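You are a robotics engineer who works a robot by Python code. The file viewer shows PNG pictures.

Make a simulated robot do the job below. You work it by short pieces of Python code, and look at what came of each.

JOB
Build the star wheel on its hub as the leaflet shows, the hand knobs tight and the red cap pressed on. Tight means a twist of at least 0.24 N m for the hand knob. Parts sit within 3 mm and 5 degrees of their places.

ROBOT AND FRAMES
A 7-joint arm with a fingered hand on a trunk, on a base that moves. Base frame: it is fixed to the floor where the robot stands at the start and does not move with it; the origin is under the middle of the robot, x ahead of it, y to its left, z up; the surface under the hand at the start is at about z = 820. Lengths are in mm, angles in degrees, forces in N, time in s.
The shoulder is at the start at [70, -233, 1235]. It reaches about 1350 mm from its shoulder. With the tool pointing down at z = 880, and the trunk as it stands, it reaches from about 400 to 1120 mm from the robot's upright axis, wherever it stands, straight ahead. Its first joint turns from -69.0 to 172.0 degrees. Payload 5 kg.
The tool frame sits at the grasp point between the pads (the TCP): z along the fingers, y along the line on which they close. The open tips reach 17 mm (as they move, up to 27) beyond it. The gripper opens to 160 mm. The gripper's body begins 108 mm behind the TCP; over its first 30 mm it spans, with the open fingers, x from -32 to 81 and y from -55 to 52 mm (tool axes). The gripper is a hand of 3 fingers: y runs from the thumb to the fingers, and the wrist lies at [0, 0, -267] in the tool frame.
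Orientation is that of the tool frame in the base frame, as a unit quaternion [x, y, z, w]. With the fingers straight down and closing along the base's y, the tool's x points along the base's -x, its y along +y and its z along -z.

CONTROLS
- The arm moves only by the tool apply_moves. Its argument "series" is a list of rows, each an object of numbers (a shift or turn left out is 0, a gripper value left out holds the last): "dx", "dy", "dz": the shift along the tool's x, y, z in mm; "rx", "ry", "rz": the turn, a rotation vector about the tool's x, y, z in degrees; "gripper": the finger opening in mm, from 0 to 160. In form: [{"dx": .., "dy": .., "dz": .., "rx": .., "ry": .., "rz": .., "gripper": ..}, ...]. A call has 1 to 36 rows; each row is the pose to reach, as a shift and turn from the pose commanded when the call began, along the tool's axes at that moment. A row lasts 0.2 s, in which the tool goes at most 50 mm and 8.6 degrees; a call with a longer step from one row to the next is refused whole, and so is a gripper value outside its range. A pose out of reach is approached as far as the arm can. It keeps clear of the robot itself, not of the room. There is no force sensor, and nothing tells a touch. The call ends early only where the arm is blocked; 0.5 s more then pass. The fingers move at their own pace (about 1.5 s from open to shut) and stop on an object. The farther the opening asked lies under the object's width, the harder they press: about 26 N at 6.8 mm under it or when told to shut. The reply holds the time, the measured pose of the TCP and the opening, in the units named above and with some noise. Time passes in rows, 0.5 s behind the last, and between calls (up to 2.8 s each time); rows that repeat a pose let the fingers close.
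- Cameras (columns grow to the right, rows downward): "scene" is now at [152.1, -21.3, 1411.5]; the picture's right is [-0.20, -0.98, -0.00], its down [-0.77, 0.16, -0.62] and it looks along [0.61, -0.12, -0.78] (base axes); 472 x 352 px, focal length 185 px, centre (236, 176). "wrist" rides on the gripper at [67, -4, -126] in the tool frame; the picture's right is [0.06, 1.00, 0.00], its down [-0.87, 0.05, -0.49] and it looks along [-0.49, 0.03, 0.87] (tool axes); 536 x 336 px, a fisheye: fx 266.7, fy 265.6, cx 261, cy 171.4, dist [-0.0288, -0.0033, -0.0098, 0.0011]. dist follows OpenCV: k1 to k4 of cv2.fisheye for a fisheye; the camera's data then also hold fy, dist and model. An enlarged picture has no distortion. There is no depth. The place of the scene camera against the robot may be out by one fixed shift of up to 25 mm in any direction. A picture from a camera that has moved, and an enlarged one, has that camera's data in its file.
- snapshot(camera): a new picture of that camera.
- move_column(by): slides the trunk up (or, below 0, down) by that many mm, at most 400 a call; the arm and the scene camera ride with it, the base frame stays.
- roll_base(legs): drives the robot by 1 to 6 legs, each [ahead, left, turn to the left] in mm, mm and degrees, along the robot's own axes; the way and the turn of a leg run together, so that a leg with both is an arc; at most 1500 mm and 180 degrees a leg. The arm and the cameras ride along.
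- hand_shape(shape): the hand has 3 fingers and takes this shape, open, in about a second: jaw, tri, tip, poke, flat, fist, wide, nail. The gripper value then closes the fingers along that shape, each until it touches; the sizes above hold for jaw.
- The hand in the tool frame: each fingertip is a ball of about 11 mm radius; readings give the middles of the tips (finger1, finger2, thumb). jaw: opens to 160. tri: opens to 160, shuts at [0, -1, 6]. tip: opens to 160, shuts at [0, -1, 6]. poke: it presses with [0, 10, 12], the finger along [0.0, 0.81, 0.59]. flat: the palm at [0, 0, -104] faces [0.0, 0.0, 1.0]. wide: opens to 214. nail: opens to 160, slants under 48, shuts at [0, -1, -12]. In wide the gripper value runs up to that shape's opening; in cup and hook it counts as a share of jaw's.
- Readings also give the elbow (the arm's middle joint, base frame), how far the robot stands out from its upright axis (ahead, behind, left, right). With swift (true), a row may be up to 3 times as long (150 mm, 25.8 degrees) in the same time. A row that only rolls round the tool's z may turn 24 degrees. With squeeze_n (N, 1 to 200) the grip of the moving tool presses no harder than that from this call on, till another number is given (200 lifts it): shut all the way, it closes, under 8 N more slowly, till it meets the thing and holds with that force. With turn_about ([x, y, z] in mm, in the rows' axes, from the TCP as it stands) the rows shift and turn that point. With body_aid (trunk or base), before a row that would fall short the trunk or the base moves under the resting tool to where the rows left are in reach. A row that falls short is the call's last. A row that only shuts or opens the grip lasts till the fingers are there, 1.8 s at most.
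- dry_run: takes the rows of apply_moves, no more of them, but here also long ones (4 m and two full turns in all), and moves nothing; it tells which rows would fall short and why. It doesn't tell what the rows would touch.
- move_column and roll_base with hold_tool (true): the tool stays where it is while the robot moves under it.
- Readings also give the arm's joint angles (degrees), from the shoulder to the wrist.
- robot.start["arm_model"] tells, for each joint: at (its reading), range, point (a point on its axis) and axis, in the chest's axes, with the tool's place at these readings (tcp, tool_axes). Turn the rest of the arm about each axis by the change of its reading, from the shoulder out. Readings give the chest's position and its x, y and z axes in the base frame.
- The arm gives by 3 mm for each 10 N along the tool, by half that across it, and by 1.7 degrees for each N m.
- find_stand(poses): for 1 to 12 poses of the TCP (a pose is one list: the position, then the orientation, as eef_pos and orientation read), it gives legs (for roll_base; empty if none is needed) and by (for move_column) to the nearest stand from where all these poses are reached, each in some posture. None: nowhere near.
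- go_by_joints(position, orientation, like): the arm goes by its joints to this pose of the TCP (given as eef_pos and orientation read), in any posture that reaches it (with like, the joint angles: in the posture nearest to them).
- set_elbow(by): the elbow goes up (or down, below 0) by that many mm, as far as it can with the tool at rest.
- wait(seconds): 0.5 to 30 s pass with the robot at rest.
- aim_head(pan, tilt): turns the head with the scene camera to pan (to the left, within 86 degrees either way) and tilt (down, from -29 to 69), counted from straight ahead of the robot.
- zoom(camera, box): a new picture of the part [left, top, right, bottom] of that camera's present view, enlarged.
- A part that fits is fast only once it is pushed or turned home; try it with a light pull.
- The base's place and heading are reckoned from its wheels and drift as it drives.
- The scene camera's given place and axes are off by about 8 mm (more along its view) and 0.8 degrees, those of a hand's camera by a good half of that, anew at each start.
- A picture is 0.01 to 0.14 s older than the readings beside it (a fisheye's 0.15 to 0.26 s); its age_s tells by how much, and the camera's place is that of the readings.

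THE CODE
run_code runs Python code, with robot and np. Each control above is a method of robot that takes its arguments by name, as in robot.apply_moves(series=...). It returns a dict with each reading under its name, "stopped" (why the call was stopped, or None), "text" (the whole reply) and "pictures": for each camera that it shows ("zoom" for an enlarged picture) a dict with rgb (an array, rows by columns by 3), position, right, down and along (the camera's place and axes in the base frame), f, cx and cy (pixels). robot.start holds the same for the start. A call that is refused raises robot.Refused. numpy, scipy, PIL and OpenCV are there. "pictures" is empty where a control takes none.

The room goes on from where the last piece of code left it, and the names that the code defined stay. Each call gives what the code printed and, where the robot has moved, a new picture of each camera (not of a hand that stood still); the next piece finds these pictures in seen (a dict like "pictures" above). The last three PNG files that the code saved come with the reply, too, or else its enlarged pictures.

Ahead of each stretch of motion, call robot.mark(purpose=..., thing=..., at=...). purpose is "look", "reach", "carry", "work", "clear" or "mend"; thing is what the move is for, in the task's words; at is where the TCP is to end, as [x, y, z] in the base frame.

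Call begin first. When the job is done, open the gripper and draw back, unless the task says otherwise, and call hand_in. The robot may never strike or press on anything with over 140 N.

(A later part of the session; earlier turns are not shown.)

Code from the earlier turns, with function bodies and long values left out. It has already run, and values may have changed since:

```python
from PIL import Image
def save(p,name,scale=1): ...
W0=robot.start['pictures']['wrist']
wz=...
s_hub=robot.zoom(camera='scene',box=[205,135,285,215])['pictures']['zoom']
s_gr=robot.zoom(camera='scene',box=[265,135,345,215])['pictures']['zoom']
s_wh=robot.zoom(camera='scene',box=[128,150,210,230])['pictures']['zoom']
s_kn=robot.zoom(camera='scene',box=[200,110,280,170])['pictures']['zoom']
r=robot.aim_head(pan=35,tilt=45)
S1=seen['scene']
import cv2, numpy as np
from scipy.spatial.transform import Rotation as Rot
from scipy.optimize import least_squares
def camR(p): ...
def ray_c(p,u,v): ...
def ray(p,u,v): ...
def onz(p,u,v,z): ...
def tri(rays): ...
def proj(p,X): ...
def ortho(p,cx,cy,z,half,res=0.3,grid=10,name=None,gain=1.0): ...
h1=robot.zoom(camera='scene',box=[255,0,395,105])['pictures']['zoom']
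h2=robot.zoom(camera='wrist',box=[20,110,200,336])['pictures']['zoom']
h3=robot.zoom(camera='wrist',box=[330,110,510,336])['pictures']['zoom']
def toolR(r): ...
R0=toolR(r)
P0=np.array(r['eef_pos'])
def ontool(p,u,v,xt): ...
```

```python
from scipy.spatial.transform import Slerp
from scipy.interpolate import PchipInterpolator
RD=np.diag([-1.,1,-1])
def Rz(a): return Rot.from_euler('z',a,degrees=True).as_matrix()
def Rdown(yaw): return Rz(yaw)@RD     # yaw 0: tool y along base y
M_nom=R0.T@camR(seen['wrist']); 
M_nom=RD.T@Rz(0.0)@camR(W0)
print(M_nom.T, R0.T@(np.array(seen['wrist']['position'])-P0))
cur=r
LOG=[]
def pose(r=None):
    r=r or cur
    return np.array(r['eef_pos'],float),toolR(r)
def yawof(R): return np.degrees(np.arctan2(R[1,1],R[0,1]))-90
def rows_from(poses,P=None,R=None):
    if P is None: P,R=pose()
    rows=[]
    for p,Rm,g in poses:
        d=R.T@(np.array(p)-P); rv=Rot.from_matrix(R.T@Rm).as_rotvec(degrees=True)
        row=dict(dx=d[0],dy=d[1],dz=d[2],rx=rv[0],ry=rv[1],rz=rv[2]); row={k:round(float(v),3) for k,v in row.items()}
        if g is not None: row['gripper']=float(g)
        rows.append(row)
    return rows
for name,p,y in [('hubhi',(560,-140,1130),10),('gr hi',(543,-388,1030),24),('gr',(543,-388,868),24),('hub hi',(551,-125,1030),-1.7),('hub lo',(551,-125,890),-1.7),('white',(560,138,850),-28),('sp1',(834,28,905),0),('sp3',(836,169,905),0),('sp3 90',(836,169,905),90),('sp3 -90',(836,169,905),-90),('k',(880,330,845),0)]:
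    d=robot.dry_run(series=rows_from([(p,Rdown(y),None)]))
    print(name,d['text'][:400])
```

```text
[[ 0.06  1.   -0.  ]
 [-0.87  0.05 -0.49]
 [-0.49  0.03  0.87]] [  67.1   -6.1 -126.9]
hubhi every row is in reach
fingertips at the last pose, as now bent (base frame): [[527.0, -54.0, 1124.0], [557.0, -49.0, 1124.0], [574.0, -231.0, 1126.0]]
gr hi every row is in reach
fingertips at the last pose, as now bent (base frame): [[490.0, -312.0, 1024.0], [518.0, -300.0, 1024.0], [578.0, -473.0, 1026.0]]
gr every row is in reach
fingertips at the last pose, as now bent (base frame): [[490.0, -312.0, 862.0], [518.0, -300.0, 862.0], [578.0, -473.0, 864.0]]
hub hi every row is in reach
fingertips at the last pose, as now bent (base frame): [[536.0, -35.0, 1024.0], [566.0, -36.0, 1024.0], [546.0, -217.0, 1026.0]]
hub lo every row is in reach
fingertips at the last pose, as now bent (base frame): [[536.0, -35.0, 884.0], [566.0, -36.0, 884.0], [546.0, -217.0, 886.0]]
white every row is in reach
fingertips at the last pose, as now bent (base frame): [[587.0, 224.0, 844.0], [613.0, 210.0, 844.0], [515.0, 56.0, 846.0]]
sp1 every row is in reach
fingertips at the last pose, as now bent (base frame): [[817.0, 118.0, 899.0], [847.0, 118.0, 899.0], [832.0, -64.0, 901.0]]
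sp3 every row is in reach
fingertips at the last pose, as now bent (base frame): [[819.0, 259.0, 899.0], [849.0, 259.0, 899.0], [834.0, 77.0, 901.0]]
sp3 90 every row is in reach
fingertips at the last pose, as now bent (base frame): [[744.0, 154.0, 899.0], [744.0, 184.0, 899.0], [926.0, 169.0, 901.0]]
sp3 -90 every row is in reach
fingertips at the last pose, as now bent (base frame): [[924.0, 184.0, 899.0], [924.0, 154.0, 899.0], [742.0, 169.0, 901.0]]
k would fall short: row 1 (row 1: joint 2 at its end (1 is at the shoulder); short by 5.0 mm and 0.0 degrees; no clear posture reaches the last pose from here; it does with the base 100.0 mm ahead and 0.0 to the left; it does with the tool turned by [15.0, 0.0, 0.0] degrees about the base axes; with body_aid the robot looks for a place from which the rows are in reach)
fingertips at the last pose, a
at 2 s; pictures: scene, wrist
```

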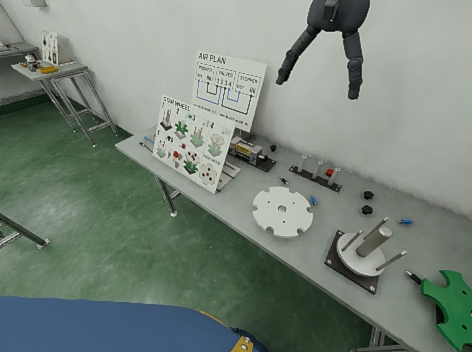

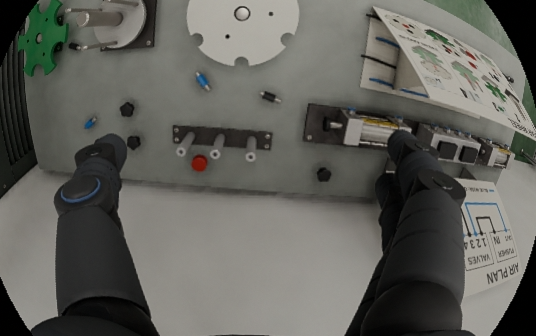

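```python
for i in range(4):
    s=robot.snapshot(camera='wrist'); p=s['pictures']['wrist']
    print([k for k in s.keys()], s.get('eef_pos'), s.get('orientation'), p['position'], np.array(p['right'])*100, np.array(p['along'])*100)
print(s['text'])
kz=robot.zoom(camera='wrist',box=[100,90,160,160])['pictures']['zoom']
k3z=robot.zoom(camera='wrist',box=[294,145,354,205])['pictures']['zoom']
kS=robot.zoom(camera='scene',box=[340,170,420,230])['pictures']['zoom']
save(kz,'a.png',2);save(k3z,'b.png',2);save(s_kn,'c.png',2)
```

```text
['stopped', 'text', 'taken', 'pictures'] None None [ 604.7  174.1 1380.9] [-6.21 99.8   0.25] [ 48.88   3.25 -87.18]
['stopped', 'text', 'taken', 'pictures'] None None [ 604.7  174.1 1380.9] [-6.21 99.8   0.25] [ 48.88   3.25 -87.18]
['stopped', 'text', 'taken', 'pictures'] None None [ 604.7  174.1 1380.9] [-6.21 99.8   0.25] [ 48.88   3.25 -87.18]
['stopped', 'text', 'taken', 'pictures'] None None [ 604.7  174.1 1380.9] [-6.21 99.8   0.25] [ 48.88   3.25 -87.18]
taken
at 2 s; pictures: a.png, b.png, c.png
```

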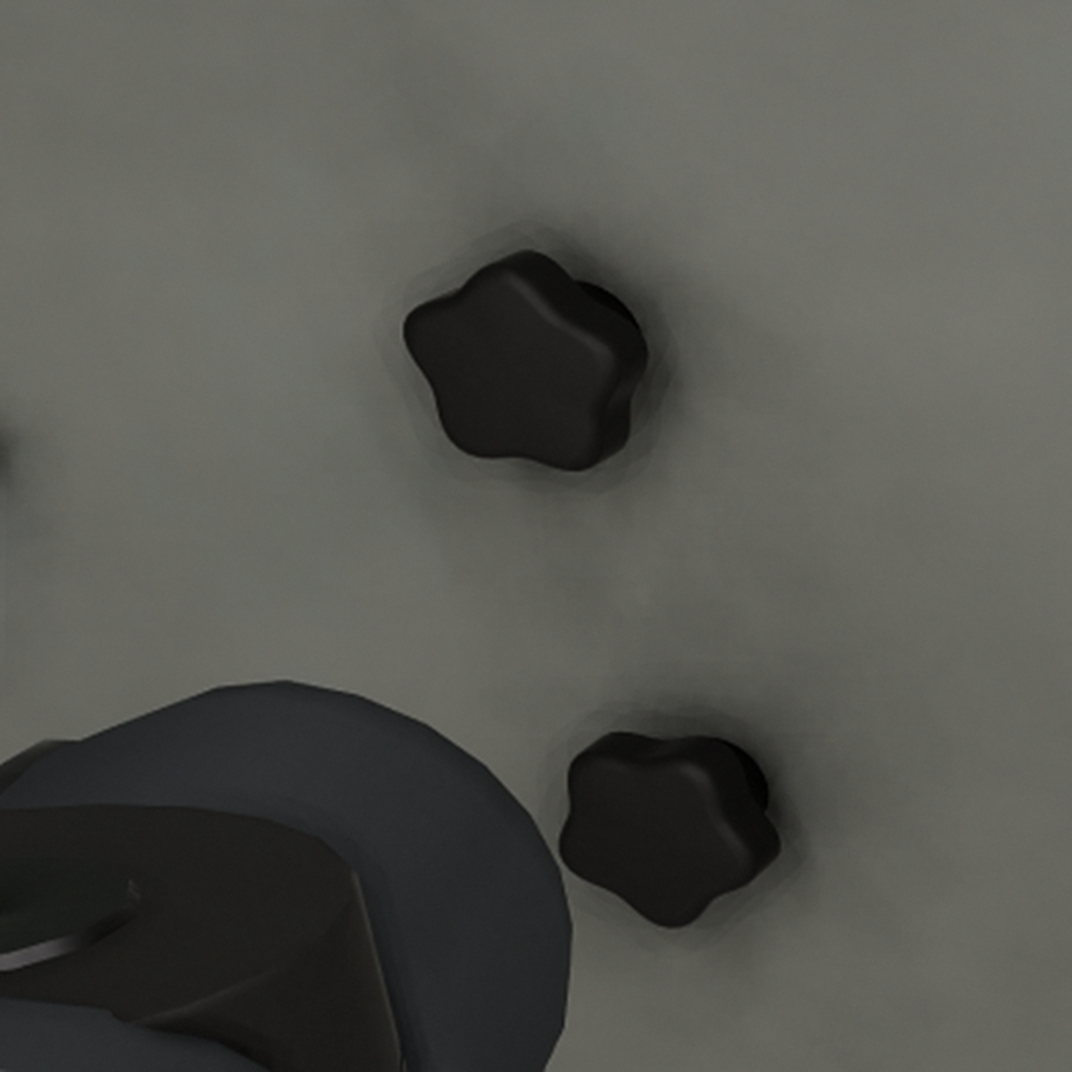

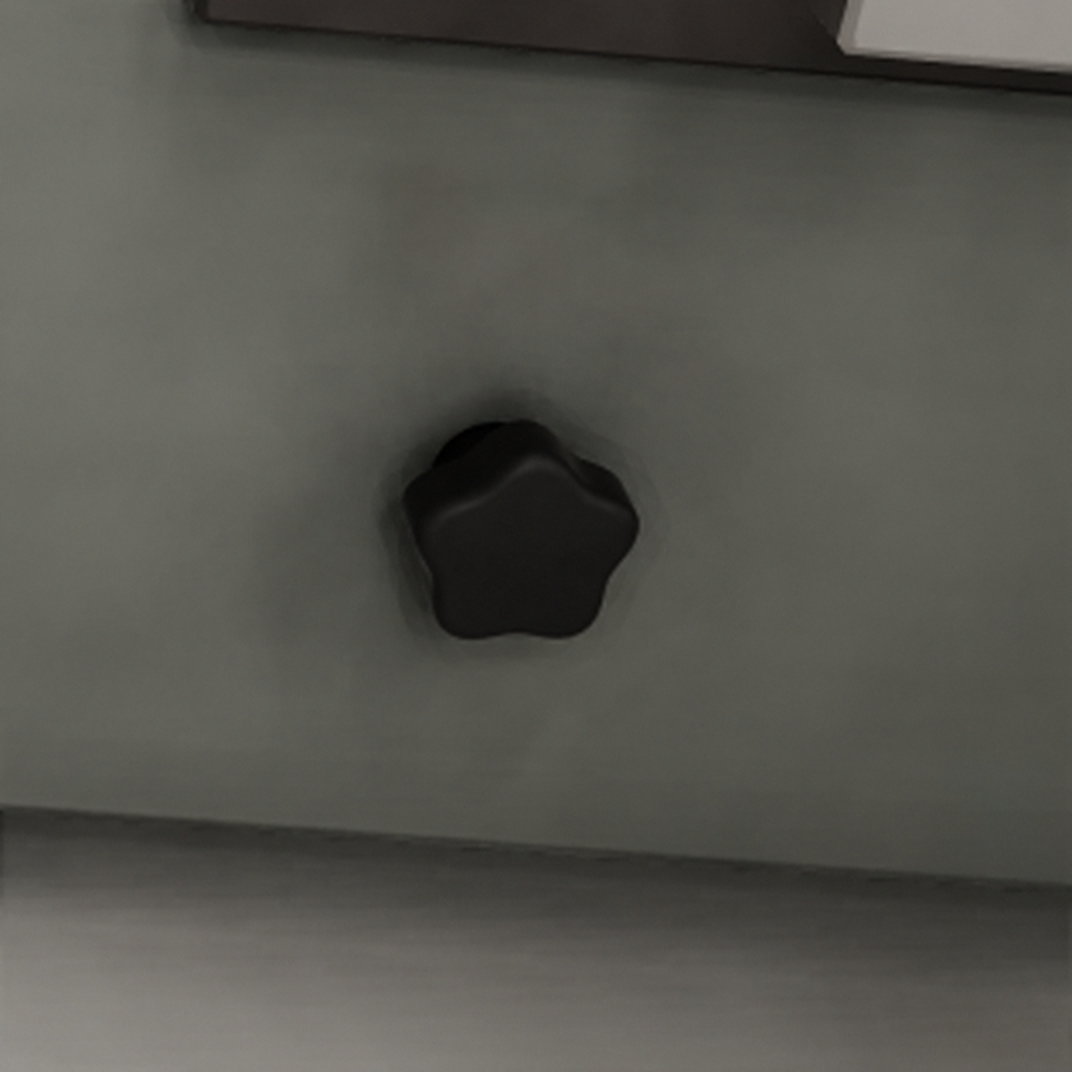

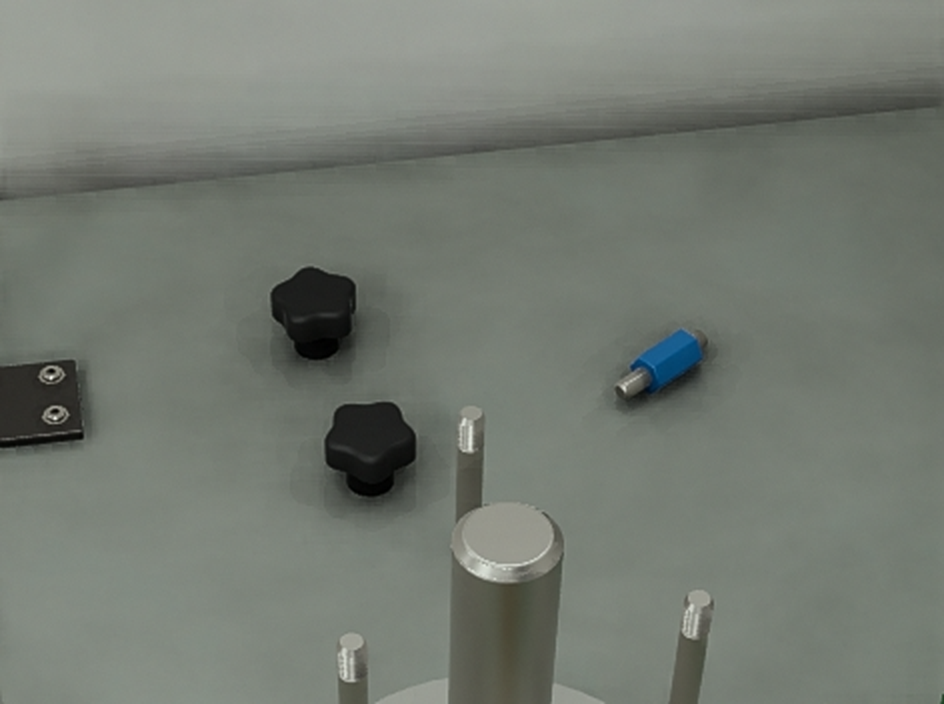

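```python
def spline_poses(wps,P=None,R=None,vmax=42.,wmax=7.0,nmin=2,g0=None,ease=True):
    """wps: list of (pos,Rmat,grip or None); smooth path through them, eased at both ends"""
    if P is None: P,R=pose()
    ps=[np.array(P,float)]+[np.array(w[0],float) for w in wps]
    Rs=[R]+[w[1] for w in wps]
    L=[0]
    for i in range(1,len(ps)):
        a=np.degrees(Rot.from_matrix(Rs[i-1].T@Rs[i]).magnitude())
        L.append(L[-1]+max(np.linalg.norm(ps[i]-ps[i-1])/vmax,a/wmax,1e-3))
    L=np.array(L); f=PchipInterpolator(L,np.array(ps)); sl=Slerp(L,Rot.from_matrix(np.array(Rs)))
    gs=[g0]+[w[2] for w in wps]
    n=max(nmin,int(np.ceil(L[-1]+(1.5 if ease else 0))))
    while True:
        v=np.ones(n)
        if ease and n>=3:
            v[0]=0.5; v[-1]=0.35
            if n>=5: v[-2]=0.75
        s=np.cumsum(v)/v.sum()*L[-1]; s=np.minimum(s,L[-1])
        pp=f(s); rr=sl(s)
        st=np.linalg.norm(np.diff(np.vstack([P,pp]),axis=0),axis=1).max()
        allr=Rot.concatenate([Rot.from_matrix(R),rr]); an=np.degrees((allr[:-1].inv()*allr[1:]).magnitude()).max()
        if st<=min(49,vmax*1.15) and an<=min(8.4,wmax*1.2): break
        n+=1
    out=[]
    for k in range(n):
        i=min(np.searchsorted(L,s[k]-1e-9),len(L)-1)
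        out.append((pp[k],rr[k].as_matrix(),gs[i]))
    return out
def brief(r):
    print('t',r['clock'],'pos',r['eef_pos'],'yaw %.2f'%yawof(toolR(r)),'zax',toolR(r)[:,2]*100,'g',r['gripper_width'],'tips',r['fingertips'],'\n   j',r['joint angles'],'chest',r['chest position'],'xy',r['robot x, y, heading'],'stopped',r['stopped'])
def run(poses,**kw):
    global cur
    rows=rows_from(poses)
    assert len(rows)<=36,len(rows)
    cur=robot.apply_moves(series=rows,**kw); LOG.append(cur); brief(cur)
    extra=[l for l in cur['text'].split('\n') if l.split(':')[0] not in ('clock','eef_pos','orientation','gripper_width','shape','fingertips','joint angles','elbow','trunk travel left (down, up)','robot x, y, heading','stands out','chest position','chest axes','head pan, tilt')]
    if extra: print('   !!',extra)
    return cur
def go(wps,vmax=42.,wmax=7.0,nmin=2,**kw):
    return run(spline_poses(wps,vmax=vmax,wmax=wmax,nmin=nmin),**kw)
robot.mark(purpose='reach',thing='green star wheel',at=[543,-388,868])
cur=robot.aim_head(pan=-14,tilt=51)
go([((565,-130,1090),Rdown(12),None)])
print(cur['pictures'].keys())
```

```text
t 6.5 pos [562.4, -128.6, 1091.7] yaw 12.05 zax [   0.22   -0.18 -100.  ] g 160.0 tips [[15.0, 90.4, 5.3], [-15.1, 89.9, 6.1], [0.6, -92.4, 4.8]] 
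   j [135.3, 34.6, -115.7, 130.2, -68.1, 28.6, 80.8] chest [5.1, -4.6, 1235.6] xy [-0.2, 2.1, -0.1] stopped None
   !! ["joints allow a turn about the tool's z of: [90.0, -250.0]"]
dict_keys([])
at 6 s; pictures: scene, wrist
```

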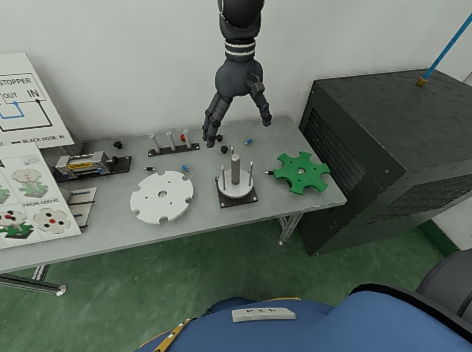

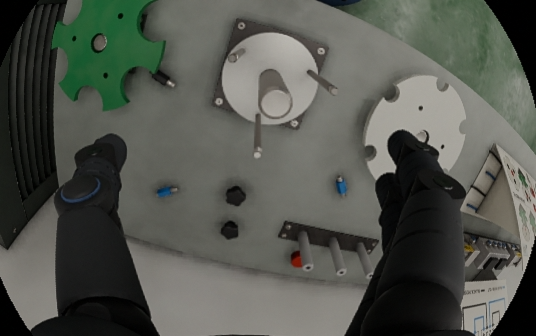

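```python
ST=[]  # stations
def station(name):
    w=robot.snapshot(camera='wrist')['pictures']['wrist']; s=robot.snapshot(camera='scene')['pictures']['scene']
    P,R=pose()
    st=dict(name=name,r=cur,wrist=w,scene=s,Z={})
    ST.append(st)
    print('cam in tool',R.T@(np.array(w['position'])-P),'rot diff',Rot.from_matrix(R.T@camR(w)@M_nom.T).as_rotvec(degrees=True))
    return st
def zat(st,cam,X,half,key=None,minpx=20):
    p=st[cam]; X=np.array(X,float)
    uv=proj(p,X)[0]; d=np.linalg.norm(X-np.array(p['position']))
    h=max(half/d*p['f'],minpx); H,W=p['rgb'].shape[:2]
    hw=h*(472/352 if cam=='scene' else 1)
    box=[max(0,uv[0]-hw),max(0,uv[1]-h),min(W,uv[0]+hw),min(H,uv[1]+h)]
    z=robot.zoom(camera=cam,box=[int(round(b)) for b in box])['pictures']['zoom']
    st['Z'][(cam,key or len(st['Z']))]=z
    return z
def show(p,name,scale=2,gain=1.0,pts=None,curves=None):
    im=np.clip(p['rgb']*float(gain),0,255).astype(np.uint8)
    im=cv2.resize(im,None,fx=scale,fy=scale,interpolation=cv2.INTER_CUBIC)
    for c in (curves or []):
        uv=proj(p,c)*scale-0.5
        for u,v in uv:
            if abs(u)<5000 and abs(v)<5000: cv2.circle(im,(int(round(u)),int(round(v))),0,(255,0,255),-1)
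    if pts is not None:
        for u,v in proj(p,pts)*scale-0.5: cv2.drawMarker(im,(int(round(u)),int(round(v))),(255,255,0),cv2.MARKER_CROSS,9,1)
    Image.fromarray(im).save(name)
st1=station('over hub')
a=zat(st1,'wrist',(555,-125,900),95,'hub')
b=zat(st1,'wrist',(543,-388,863),125,'green')
c=zat(st1,'wrist',(815,-110,830),80,'knobs')
zat(st1,'wrist',(835,90,870),130,'sp');zat(st1,'wrist',(560,138,866),130,'white')
zat(st1,'scene',(551,-125,910),110,'hub');zat(st1,'scene',(543,-388,863),110,'green');zat(st1,'scene',pose()[0],130,'hand')
show(a,'a.png',gain=1.3);show(b,'b.png',gain=1.3);show(c,'c.png',gain=1.5)
```

```text
cam in tool [  66.99   -4.74 -125.31] rot diff [ 0.07 -0.09  0.16]
at 6 s; pictures: a.png, b.png, c.png
```

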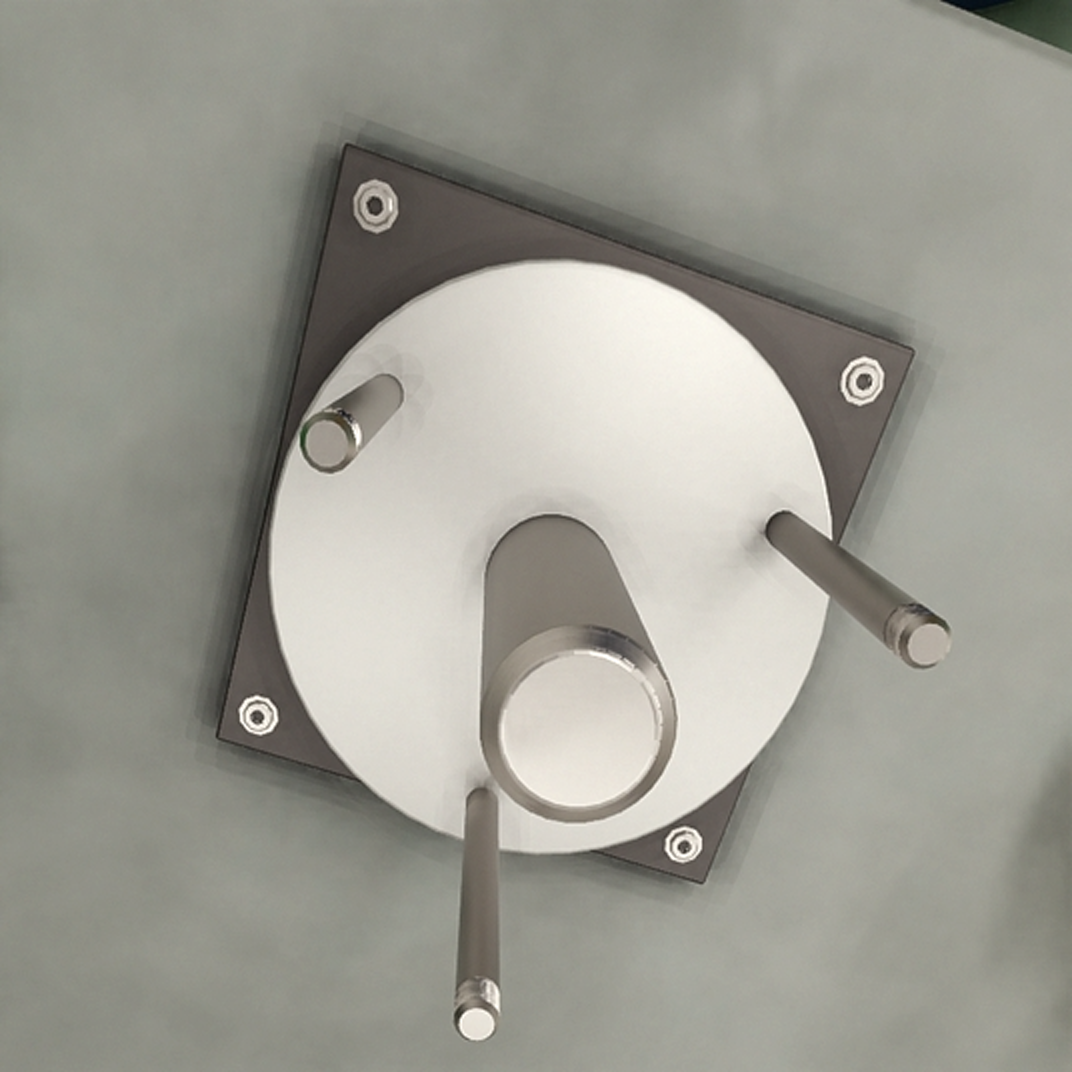

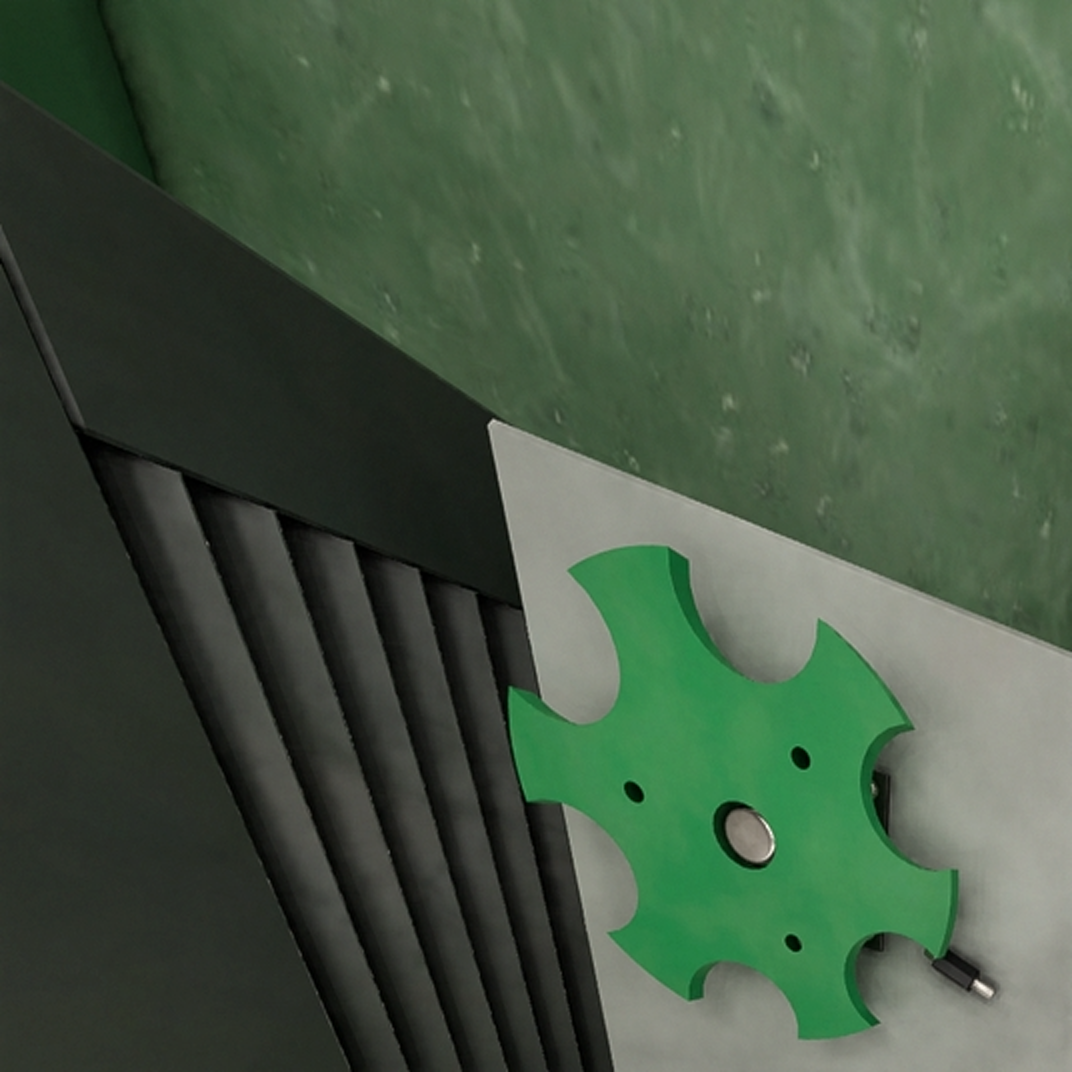

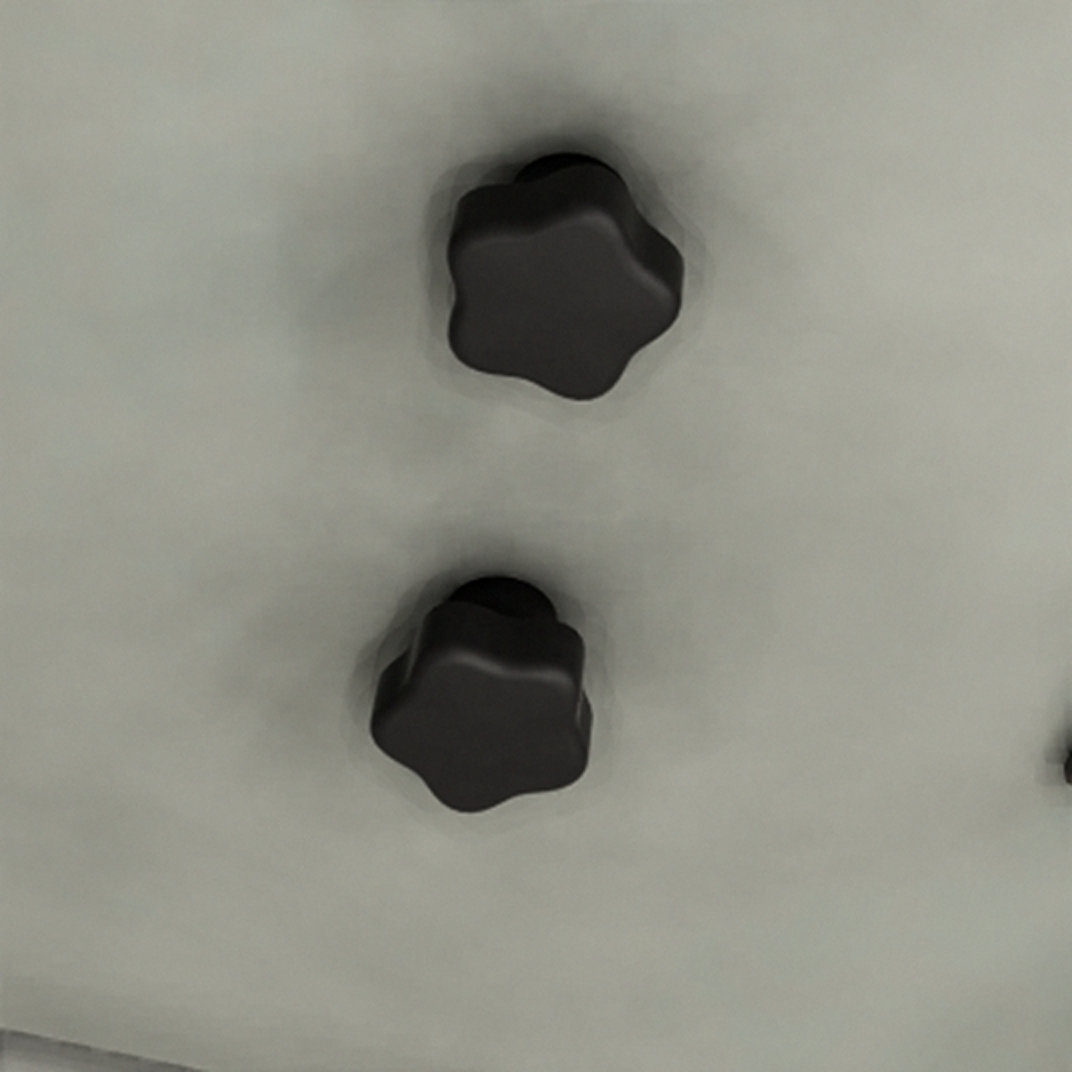

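```python
CT=np.array([67.,-4,-126])
def campose(p=None):
    p=p or robot.snapshot(camera='wrist')['pictures']['wrist']
    R=camR(p)@M_nom.T
    return np.array(p['position'])-R@CT, R
print(campose(W0)[0],campose(st1['wrist'])[0],yawof(campose(st1['wrist'])[1]))
go([((549,-300,1045),Rdown(20),None),((542,-386,940),Rdown(24.1),None)])
st2=station('over green')
print(campose(st2['wrist'])[0],yawof(campose(st2['wrist'])[1]))
a=zat(st2,'wrist',(543,-388,863),70,'gc')
b=zat(st2,'wrist',(543,-388,863),125,'green')
c=zat(st2,'scene',(543,-388,900),130,'green')
zat(st2,'wrist',(551,-125,900),110,'hub');zat(st2,'scene',(551,-125,910),110,'hub')
show(a,'a.png',gain=1.3);show(b,'b.png',gain=1.3);show(c,'c.png',gain=1.2)
```

```text
[ 671.5  178.2 1254.7] [ 562.84 -129.63 1091.11] 11.88474092480135
t 8.9 pos [541.7, -388.6, 938.5] yaw 24.12 zax [  -0.71    0.46 -100.  ] g 160.0 tips [[15.0, 90.4, 5.3], [-15.1, 89.9, 6.1], [0.6, -92.4, 4.8]] 
   j [132.7, 62.4, -134.0, 132.8, -74.2, 10.4, 40.3] chest [3.3, -5.5, 1235.3] xy [-0.2, 2.1, -0.1] stopped None
   !! ["joints allow a turn about the tool's z of: [130.0, -210.0]"]
cam in tool [  66.24   -1.37 -125.31] rot diff [ 0.14 -0.07 -0.09]
[ 541.54 -386.    937.9 ] 24.21590272286474
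at 9 s; pictures: scene, wrist, a.png, b.png, c.png
```

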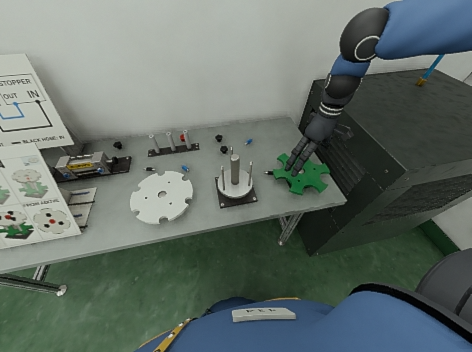

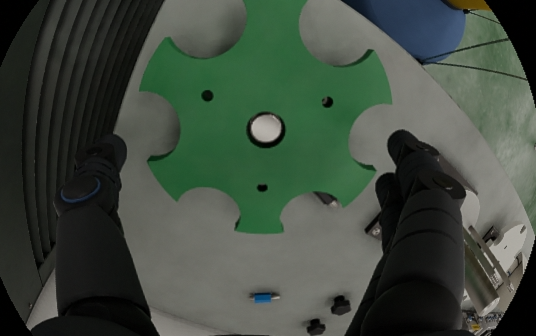

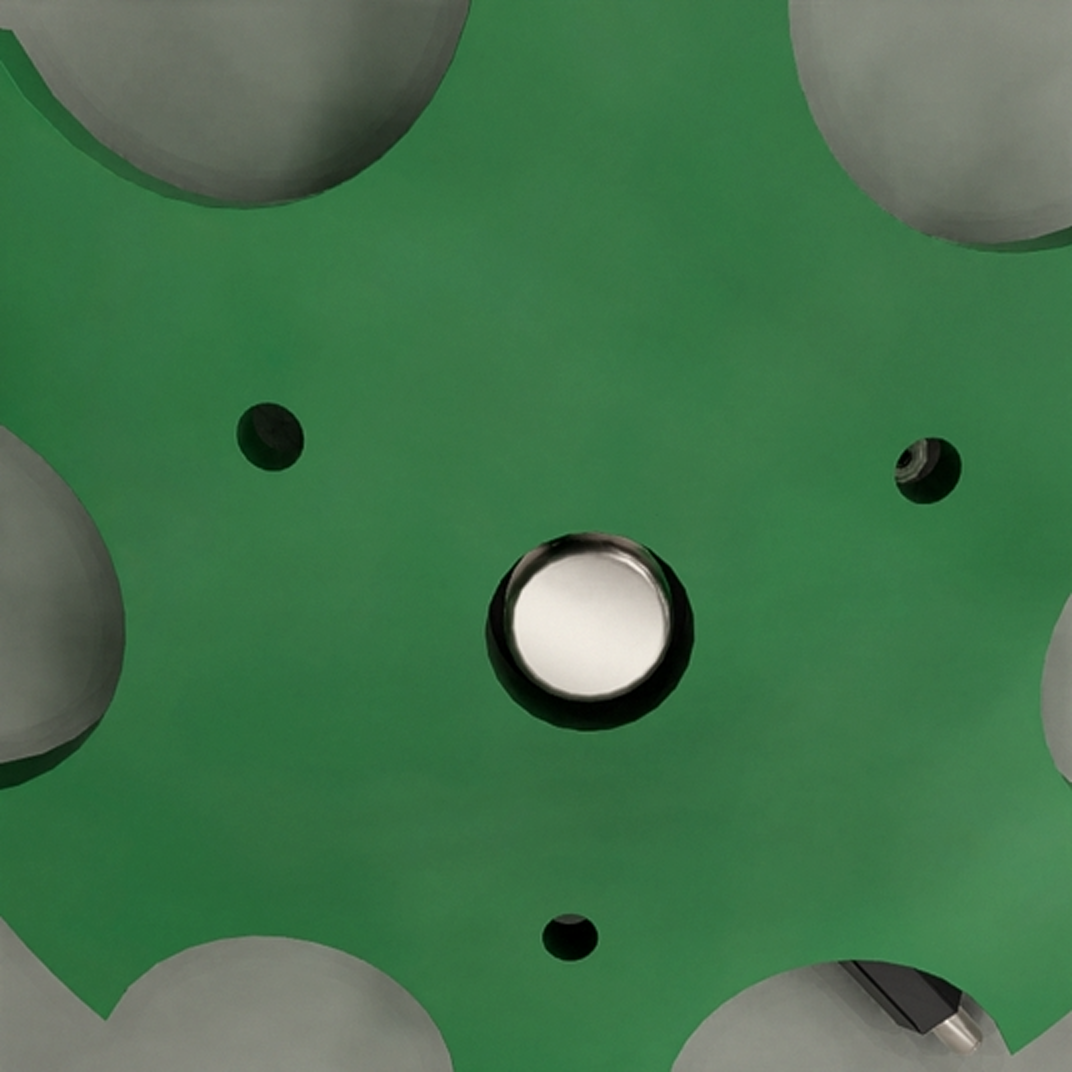

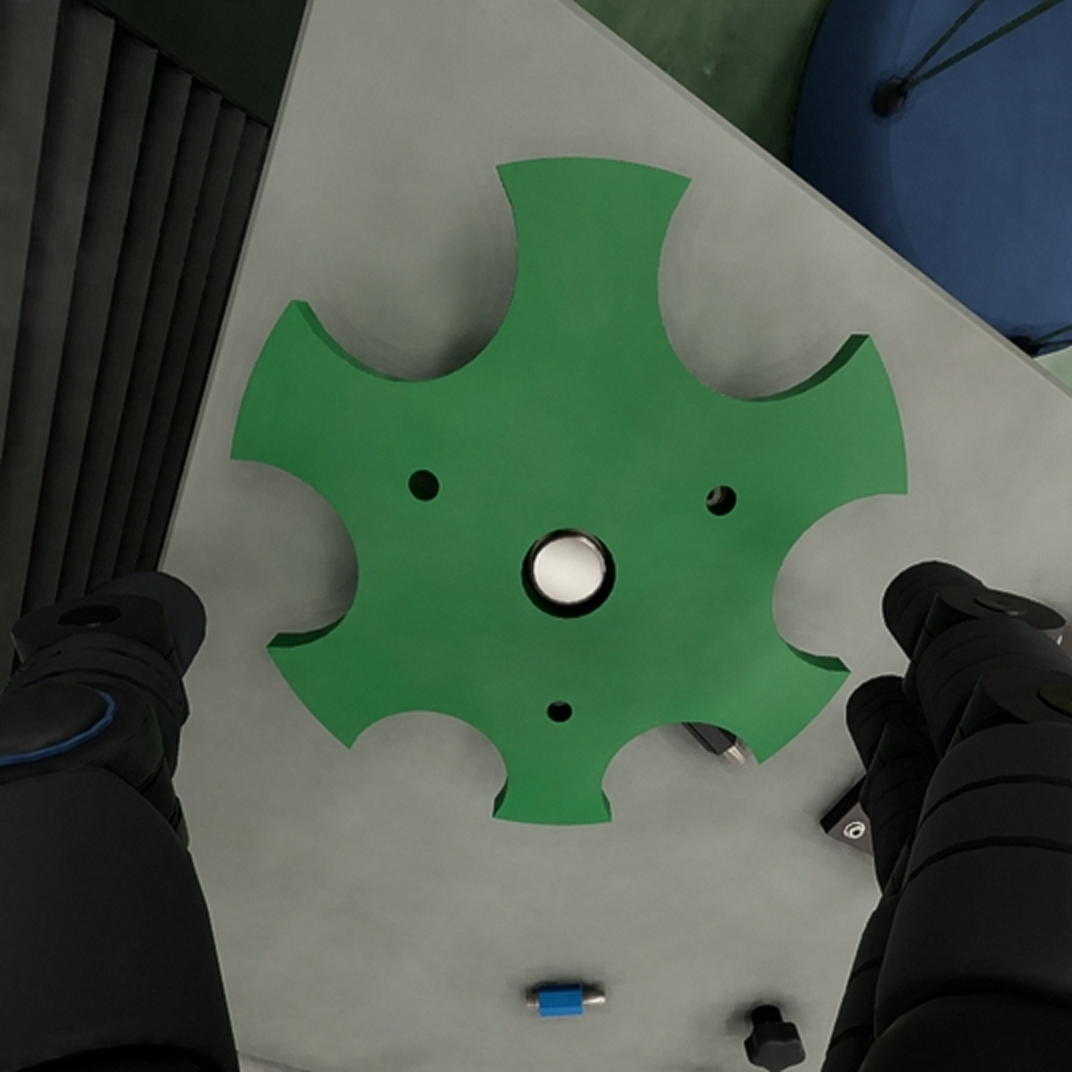

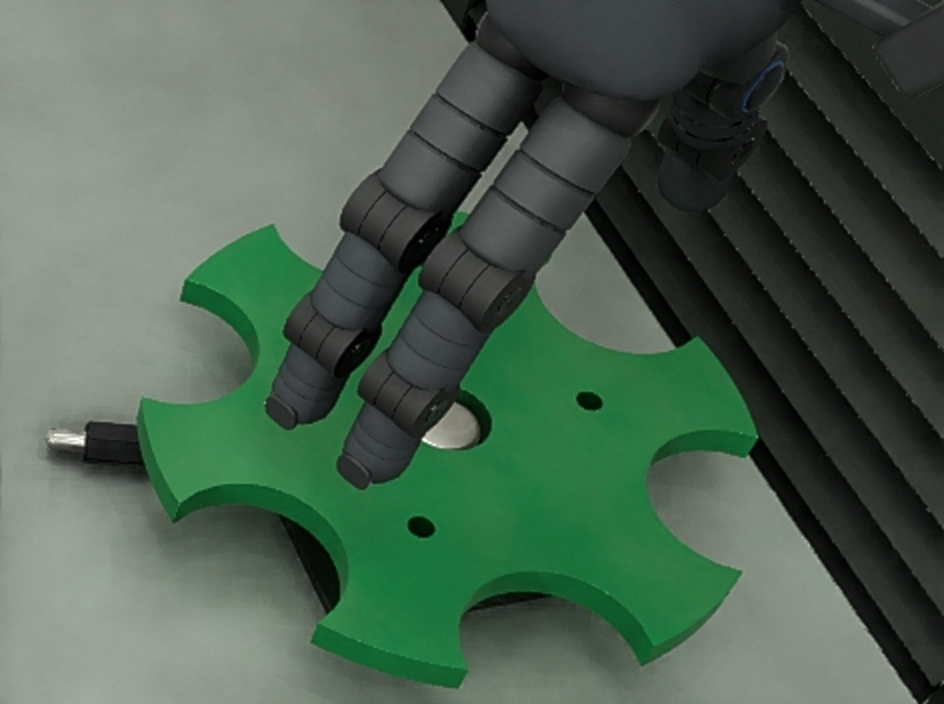

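```python
from scipy.ndimage import map_coordinates, gaussian_filter
def sample(p,uv,sig=0.7):
    key='_sm%g'%sig
    if key not in p: p[key]=np.stack([gaussian_filter(p['rgb'][...,c].astype(float),sig) for c in range(3)],-1)
    im=p[key]; sh=uv.shape[:-1]; uv=uv.reshape(-1,2)-0.5
    return np.stack([map_coordinates(im[...,c],[uv[:,1],uv[:,0]],order=1,mode='nearest') for c in range(3)],-1).reshape(*sh,3)
def circ(c,r,n=120,Rm=np.eye(3),a0=0,a1=360):
    a=np.radians(np.linspace(a0,a1,n,endpoint=(a1-a0)<360)); return np.array(c)+(Rm@np.stack([r*np.cos(a),r*np.sin(a),0*a])).T
def fitcirc(p,c,r,rng=1.5,sign=0,it=3,n=72,arc=(0,360),fixr=False,Rm=np.eye(3),wts=(1,1,1)):
    """refine a circle that lies in the plane through c (normal Rm z). sign +1: brighter outside"""
    c=np.array(c,float); H,W=p['rgb'].shape[:2]
    a=np.radians(np.linspace(arc[0],arc[1],n,endpoint=False)); e=np.stack([np.cos(a),np.sin(a),0*a],1)@Rm.T
    for k in range(it):
        t=np.linspace(-rng,rng,41)
        X=c+e[:,None,:]*(r+t)[None,:,None]
        uv=proj(p,X.reshape(-1,3)).reshape(n,len(t),2)
        I=sample(p,uv); g=np.gradient(I,axis=1)
        G=np.linalg.norm(g,axis=2) if sign==0 else sign*(g@np.array(wts,float))
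        i=np.argmax(G[:,1:-1],1)+1; ar=np.arange(n)
        # centroid around the peak
        pos=[]
        for j in ar:
            m=G[j]-0.6*G[j,i[j]]; lo=i[j]; hi=i[j]
            while lo>0 and m[lo-1]>0: lo-=1
            while hi<len(t)-1 and m[hi+1]>0: hi+=1
            w=np.maximum(m[lo:hi+1],1e-9); pos.append((t[lo:hi+1]*w).sum()/w.sum())
        rr=r+np.array(pos); ok=(uv[:,20,0]>2)&(uv[:,20,0]<W-2)&(uv[:,20,1]>2)&(uv[:,20,1]<H-2)&(G[ar,i]>0.15*np.median(G[ar,i]))
        xy=np.stack([rr*np.cos(a),rr*np.sin(a)],1)[ok]
        f=lambda q: np.hypot(xy[:,0]-q[0],xy[:,1]-q[1])-(r if fixr else q[2])
        s=least_squares(f,[0,0,r],loss='cauchy',f_scale=max(0.08,rng/10))
        c=c+Rm@np.array([s.x[0],s.x[1],0]); r=r if fixr else s.x[2]; res=np.median(np.abs(s.fun)); rng=max(rng*0.6,min(rng,0.7))
    return c,r,res
OBS=[]  # (station id, cam, picture, point name, u, v, sigma px)
def obs_circle(sid,cam,p,name,u,v,z,r,sign=0,rng=1.2,sig=0.5,**kw):
    c0=onz(p,u/2,v/2,z); c,rr,res=fitcirc(p,c0,r,rng,sign,**kw); uv=proj(p,c)[0]
    print(sid,cam,name,c,'r %.2f res %.2f'%(rr,res),'moved px',uv-[u/2,v/2])
    OBS.append((sid,cam,p,name,uv[0],uv[1],sig))
def obs_pt(sid,cam,p,name,u,v,sig=0.8): OBS.append((sid,cam,p,name,u/2,v/2,sig))
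h=st1['Z'][('wrist','hub')]
obs_circle(1,'wrist',h,'shaft',579,728,995.5,12,-1)
for n,u,v in [('studR',327,442),('studL',927,643),('studB',477,1023)]: obs_circle(1,'wrist',h,n,u,v,991,2.8,-1,rng=0.7)
obs_circle(1,'wrist',h,'flange',551,580,864,64.5,-1,rng=4,n=180)
for n,u,v in [('hubscr1',862,381),('hubscr2',683,845),('hubscr3',258,715),('hubscr4',375,206)]: obs_circle(1,'wrist',h,n,u,v,823,5,-1)
g=st1['Z'][('wrist','green')]
for n,u,v in [('gh1',793,942),('gh2',634,792),('gh3',800,757)]: obs_circle(1,'wrist',g,n,u,v,863.3,4.6,1,rng=2)
g=st2['Z'][('wrist','gc')]
for n,u,v in [('gh1',570,937),('gh2',270,436),('gh3',928,470)]: obs_circle(2,'wrist',g,n,u,v,863.3,4.6,1,wts=(-1,2,-1))
obs_circle(2,'wrist',g,'gc',590,633,863.3,15.5,1,wts=(-1,2,-1))
for n,u,v in [('gh1',498,824),('gh2',344,722),('gh3',437,661)]: obs_circle(0,'wrist',wz[0],n,u,v,863.3,4.6,1,rng=2)
for n,u,v in [('gh1',414,247),('gh2',625,313),('gh3',482,411)]: obs_circle(0,'scene',s_gr,n,u,v,863.3,4.6,1,rng=2)
obs_circle(0,'scene',s_gr,'gc',507,322,863.3,15.5,1,wts=(-1,2,-1))
show(st1['Z'][('wrist','sp')],'a.png',gain=1.3);show(st1['Z'][('wrist','white')],'b.png',gain=1.3);show(st2['Z'][('wrist','hub')],'c.png',gain=1.3)
```

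```text
1 wrist shaft [ 551.05 -119.29  995.5 ] r 12.17 res 0.07 moved px [1.24 0.69]
1 wrist studR [ 523.22 -165.14  991.  ] r 3.00 res 0.02 moved px [-0.14  0.93]
1 wrist studL [526.05 -72.41 991.  ] r 3.00 res 0.04 moved px [0.52 0.65]
1 wrist studB [ 605.32 -121.14  991.  ] r 3.02 res 0.03 moved px [-0.14  0.67]
1 wrist flange [ 552.9  -119.54  864.  ] r 64.46 res 0.07 moved px [-0.38  2.44]
1 wrist hubscr1 [494.43 -57.19 823.  ] r 5.12 res 0.05 moved px [0.23 0.17]
1 wrist hubscr2 [615.96 -60.64 823.  ] r 5.20 res 0.05 moved px [ 0.32 -0.16]
1 wrist hubscr3 [ 612.22 -182.17  823.  ] r 5.19 res 0.06 moved px [0.33 0.26]
1 wrist hubscr4 [ 490.69 -178.3   823.  ] r 5.10 res 0.04 moved px [0.4  0.21]
1 wrist gh1 [ 594.19 -361.47  863.3 ] r 4.46 res 0.07 moved px [0.21 0.64]
1 wrist gh2 [ 539.46 -436.81  863.3 ] r 4.54 res 0.10 moved px [-0.01  0.07]
1 wrist gh3 [ 501.25 -351.52  863.3 ] r 4.51 res 0.07 moved px [0.42 0.66]
2 wrist gh1 [ 595.84 -354.99  863.3 ] r 4.66 res 0.03 moved px [0.09 0.34]
2 wrist gh2 [ 541.25 -431.92  863.3 ] r 4.67 res 0.02 moved px [0.21 0.69]
2 wrist gh3 [ 501.88 -346.65  863.3 ] r 4.67 res 0.02 moved px [0.08 0.61]
2 wrist gc [ 546.24 -377.89  863.3 ] r 15.80 res 0.04 moved px [-0.02  1.07]
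0 wrist gh1 [ 592.99 -367.25  863.3 ] r 4.39 res 0.06 moved px [-0.02  0.31]
0 wrist gh2 [ 538.61 -442.41  863.3 ] r 4.44 res 0.06 moved px [0.37 0.97]
0 wrist gh3 [ 500.42 -356.9   863.3 ] r 4.48 res 0.06 moved px [0.45 0.18]
0 scene gh1 [ 592.4  -366.62  863.3 ] r 4.46 res 0.06 moved px [0.02 0.57]
0 scene gh2 [ 537.42 -441.74  863.3 ] r 4.48 res 0.06 moved px [-0.24  0.13]
0 scene gh3 [ 499.52 -356.95  863.3 ] r 4.41 res 0.06 moved px [0.14 0.44]
0 scene gc [ 543.   -388.43  863.3 ] r 15.49 res 0.04 moved px [-0.3  0.2]
at 9 s; pictures: a.png, b.png, c.png
```

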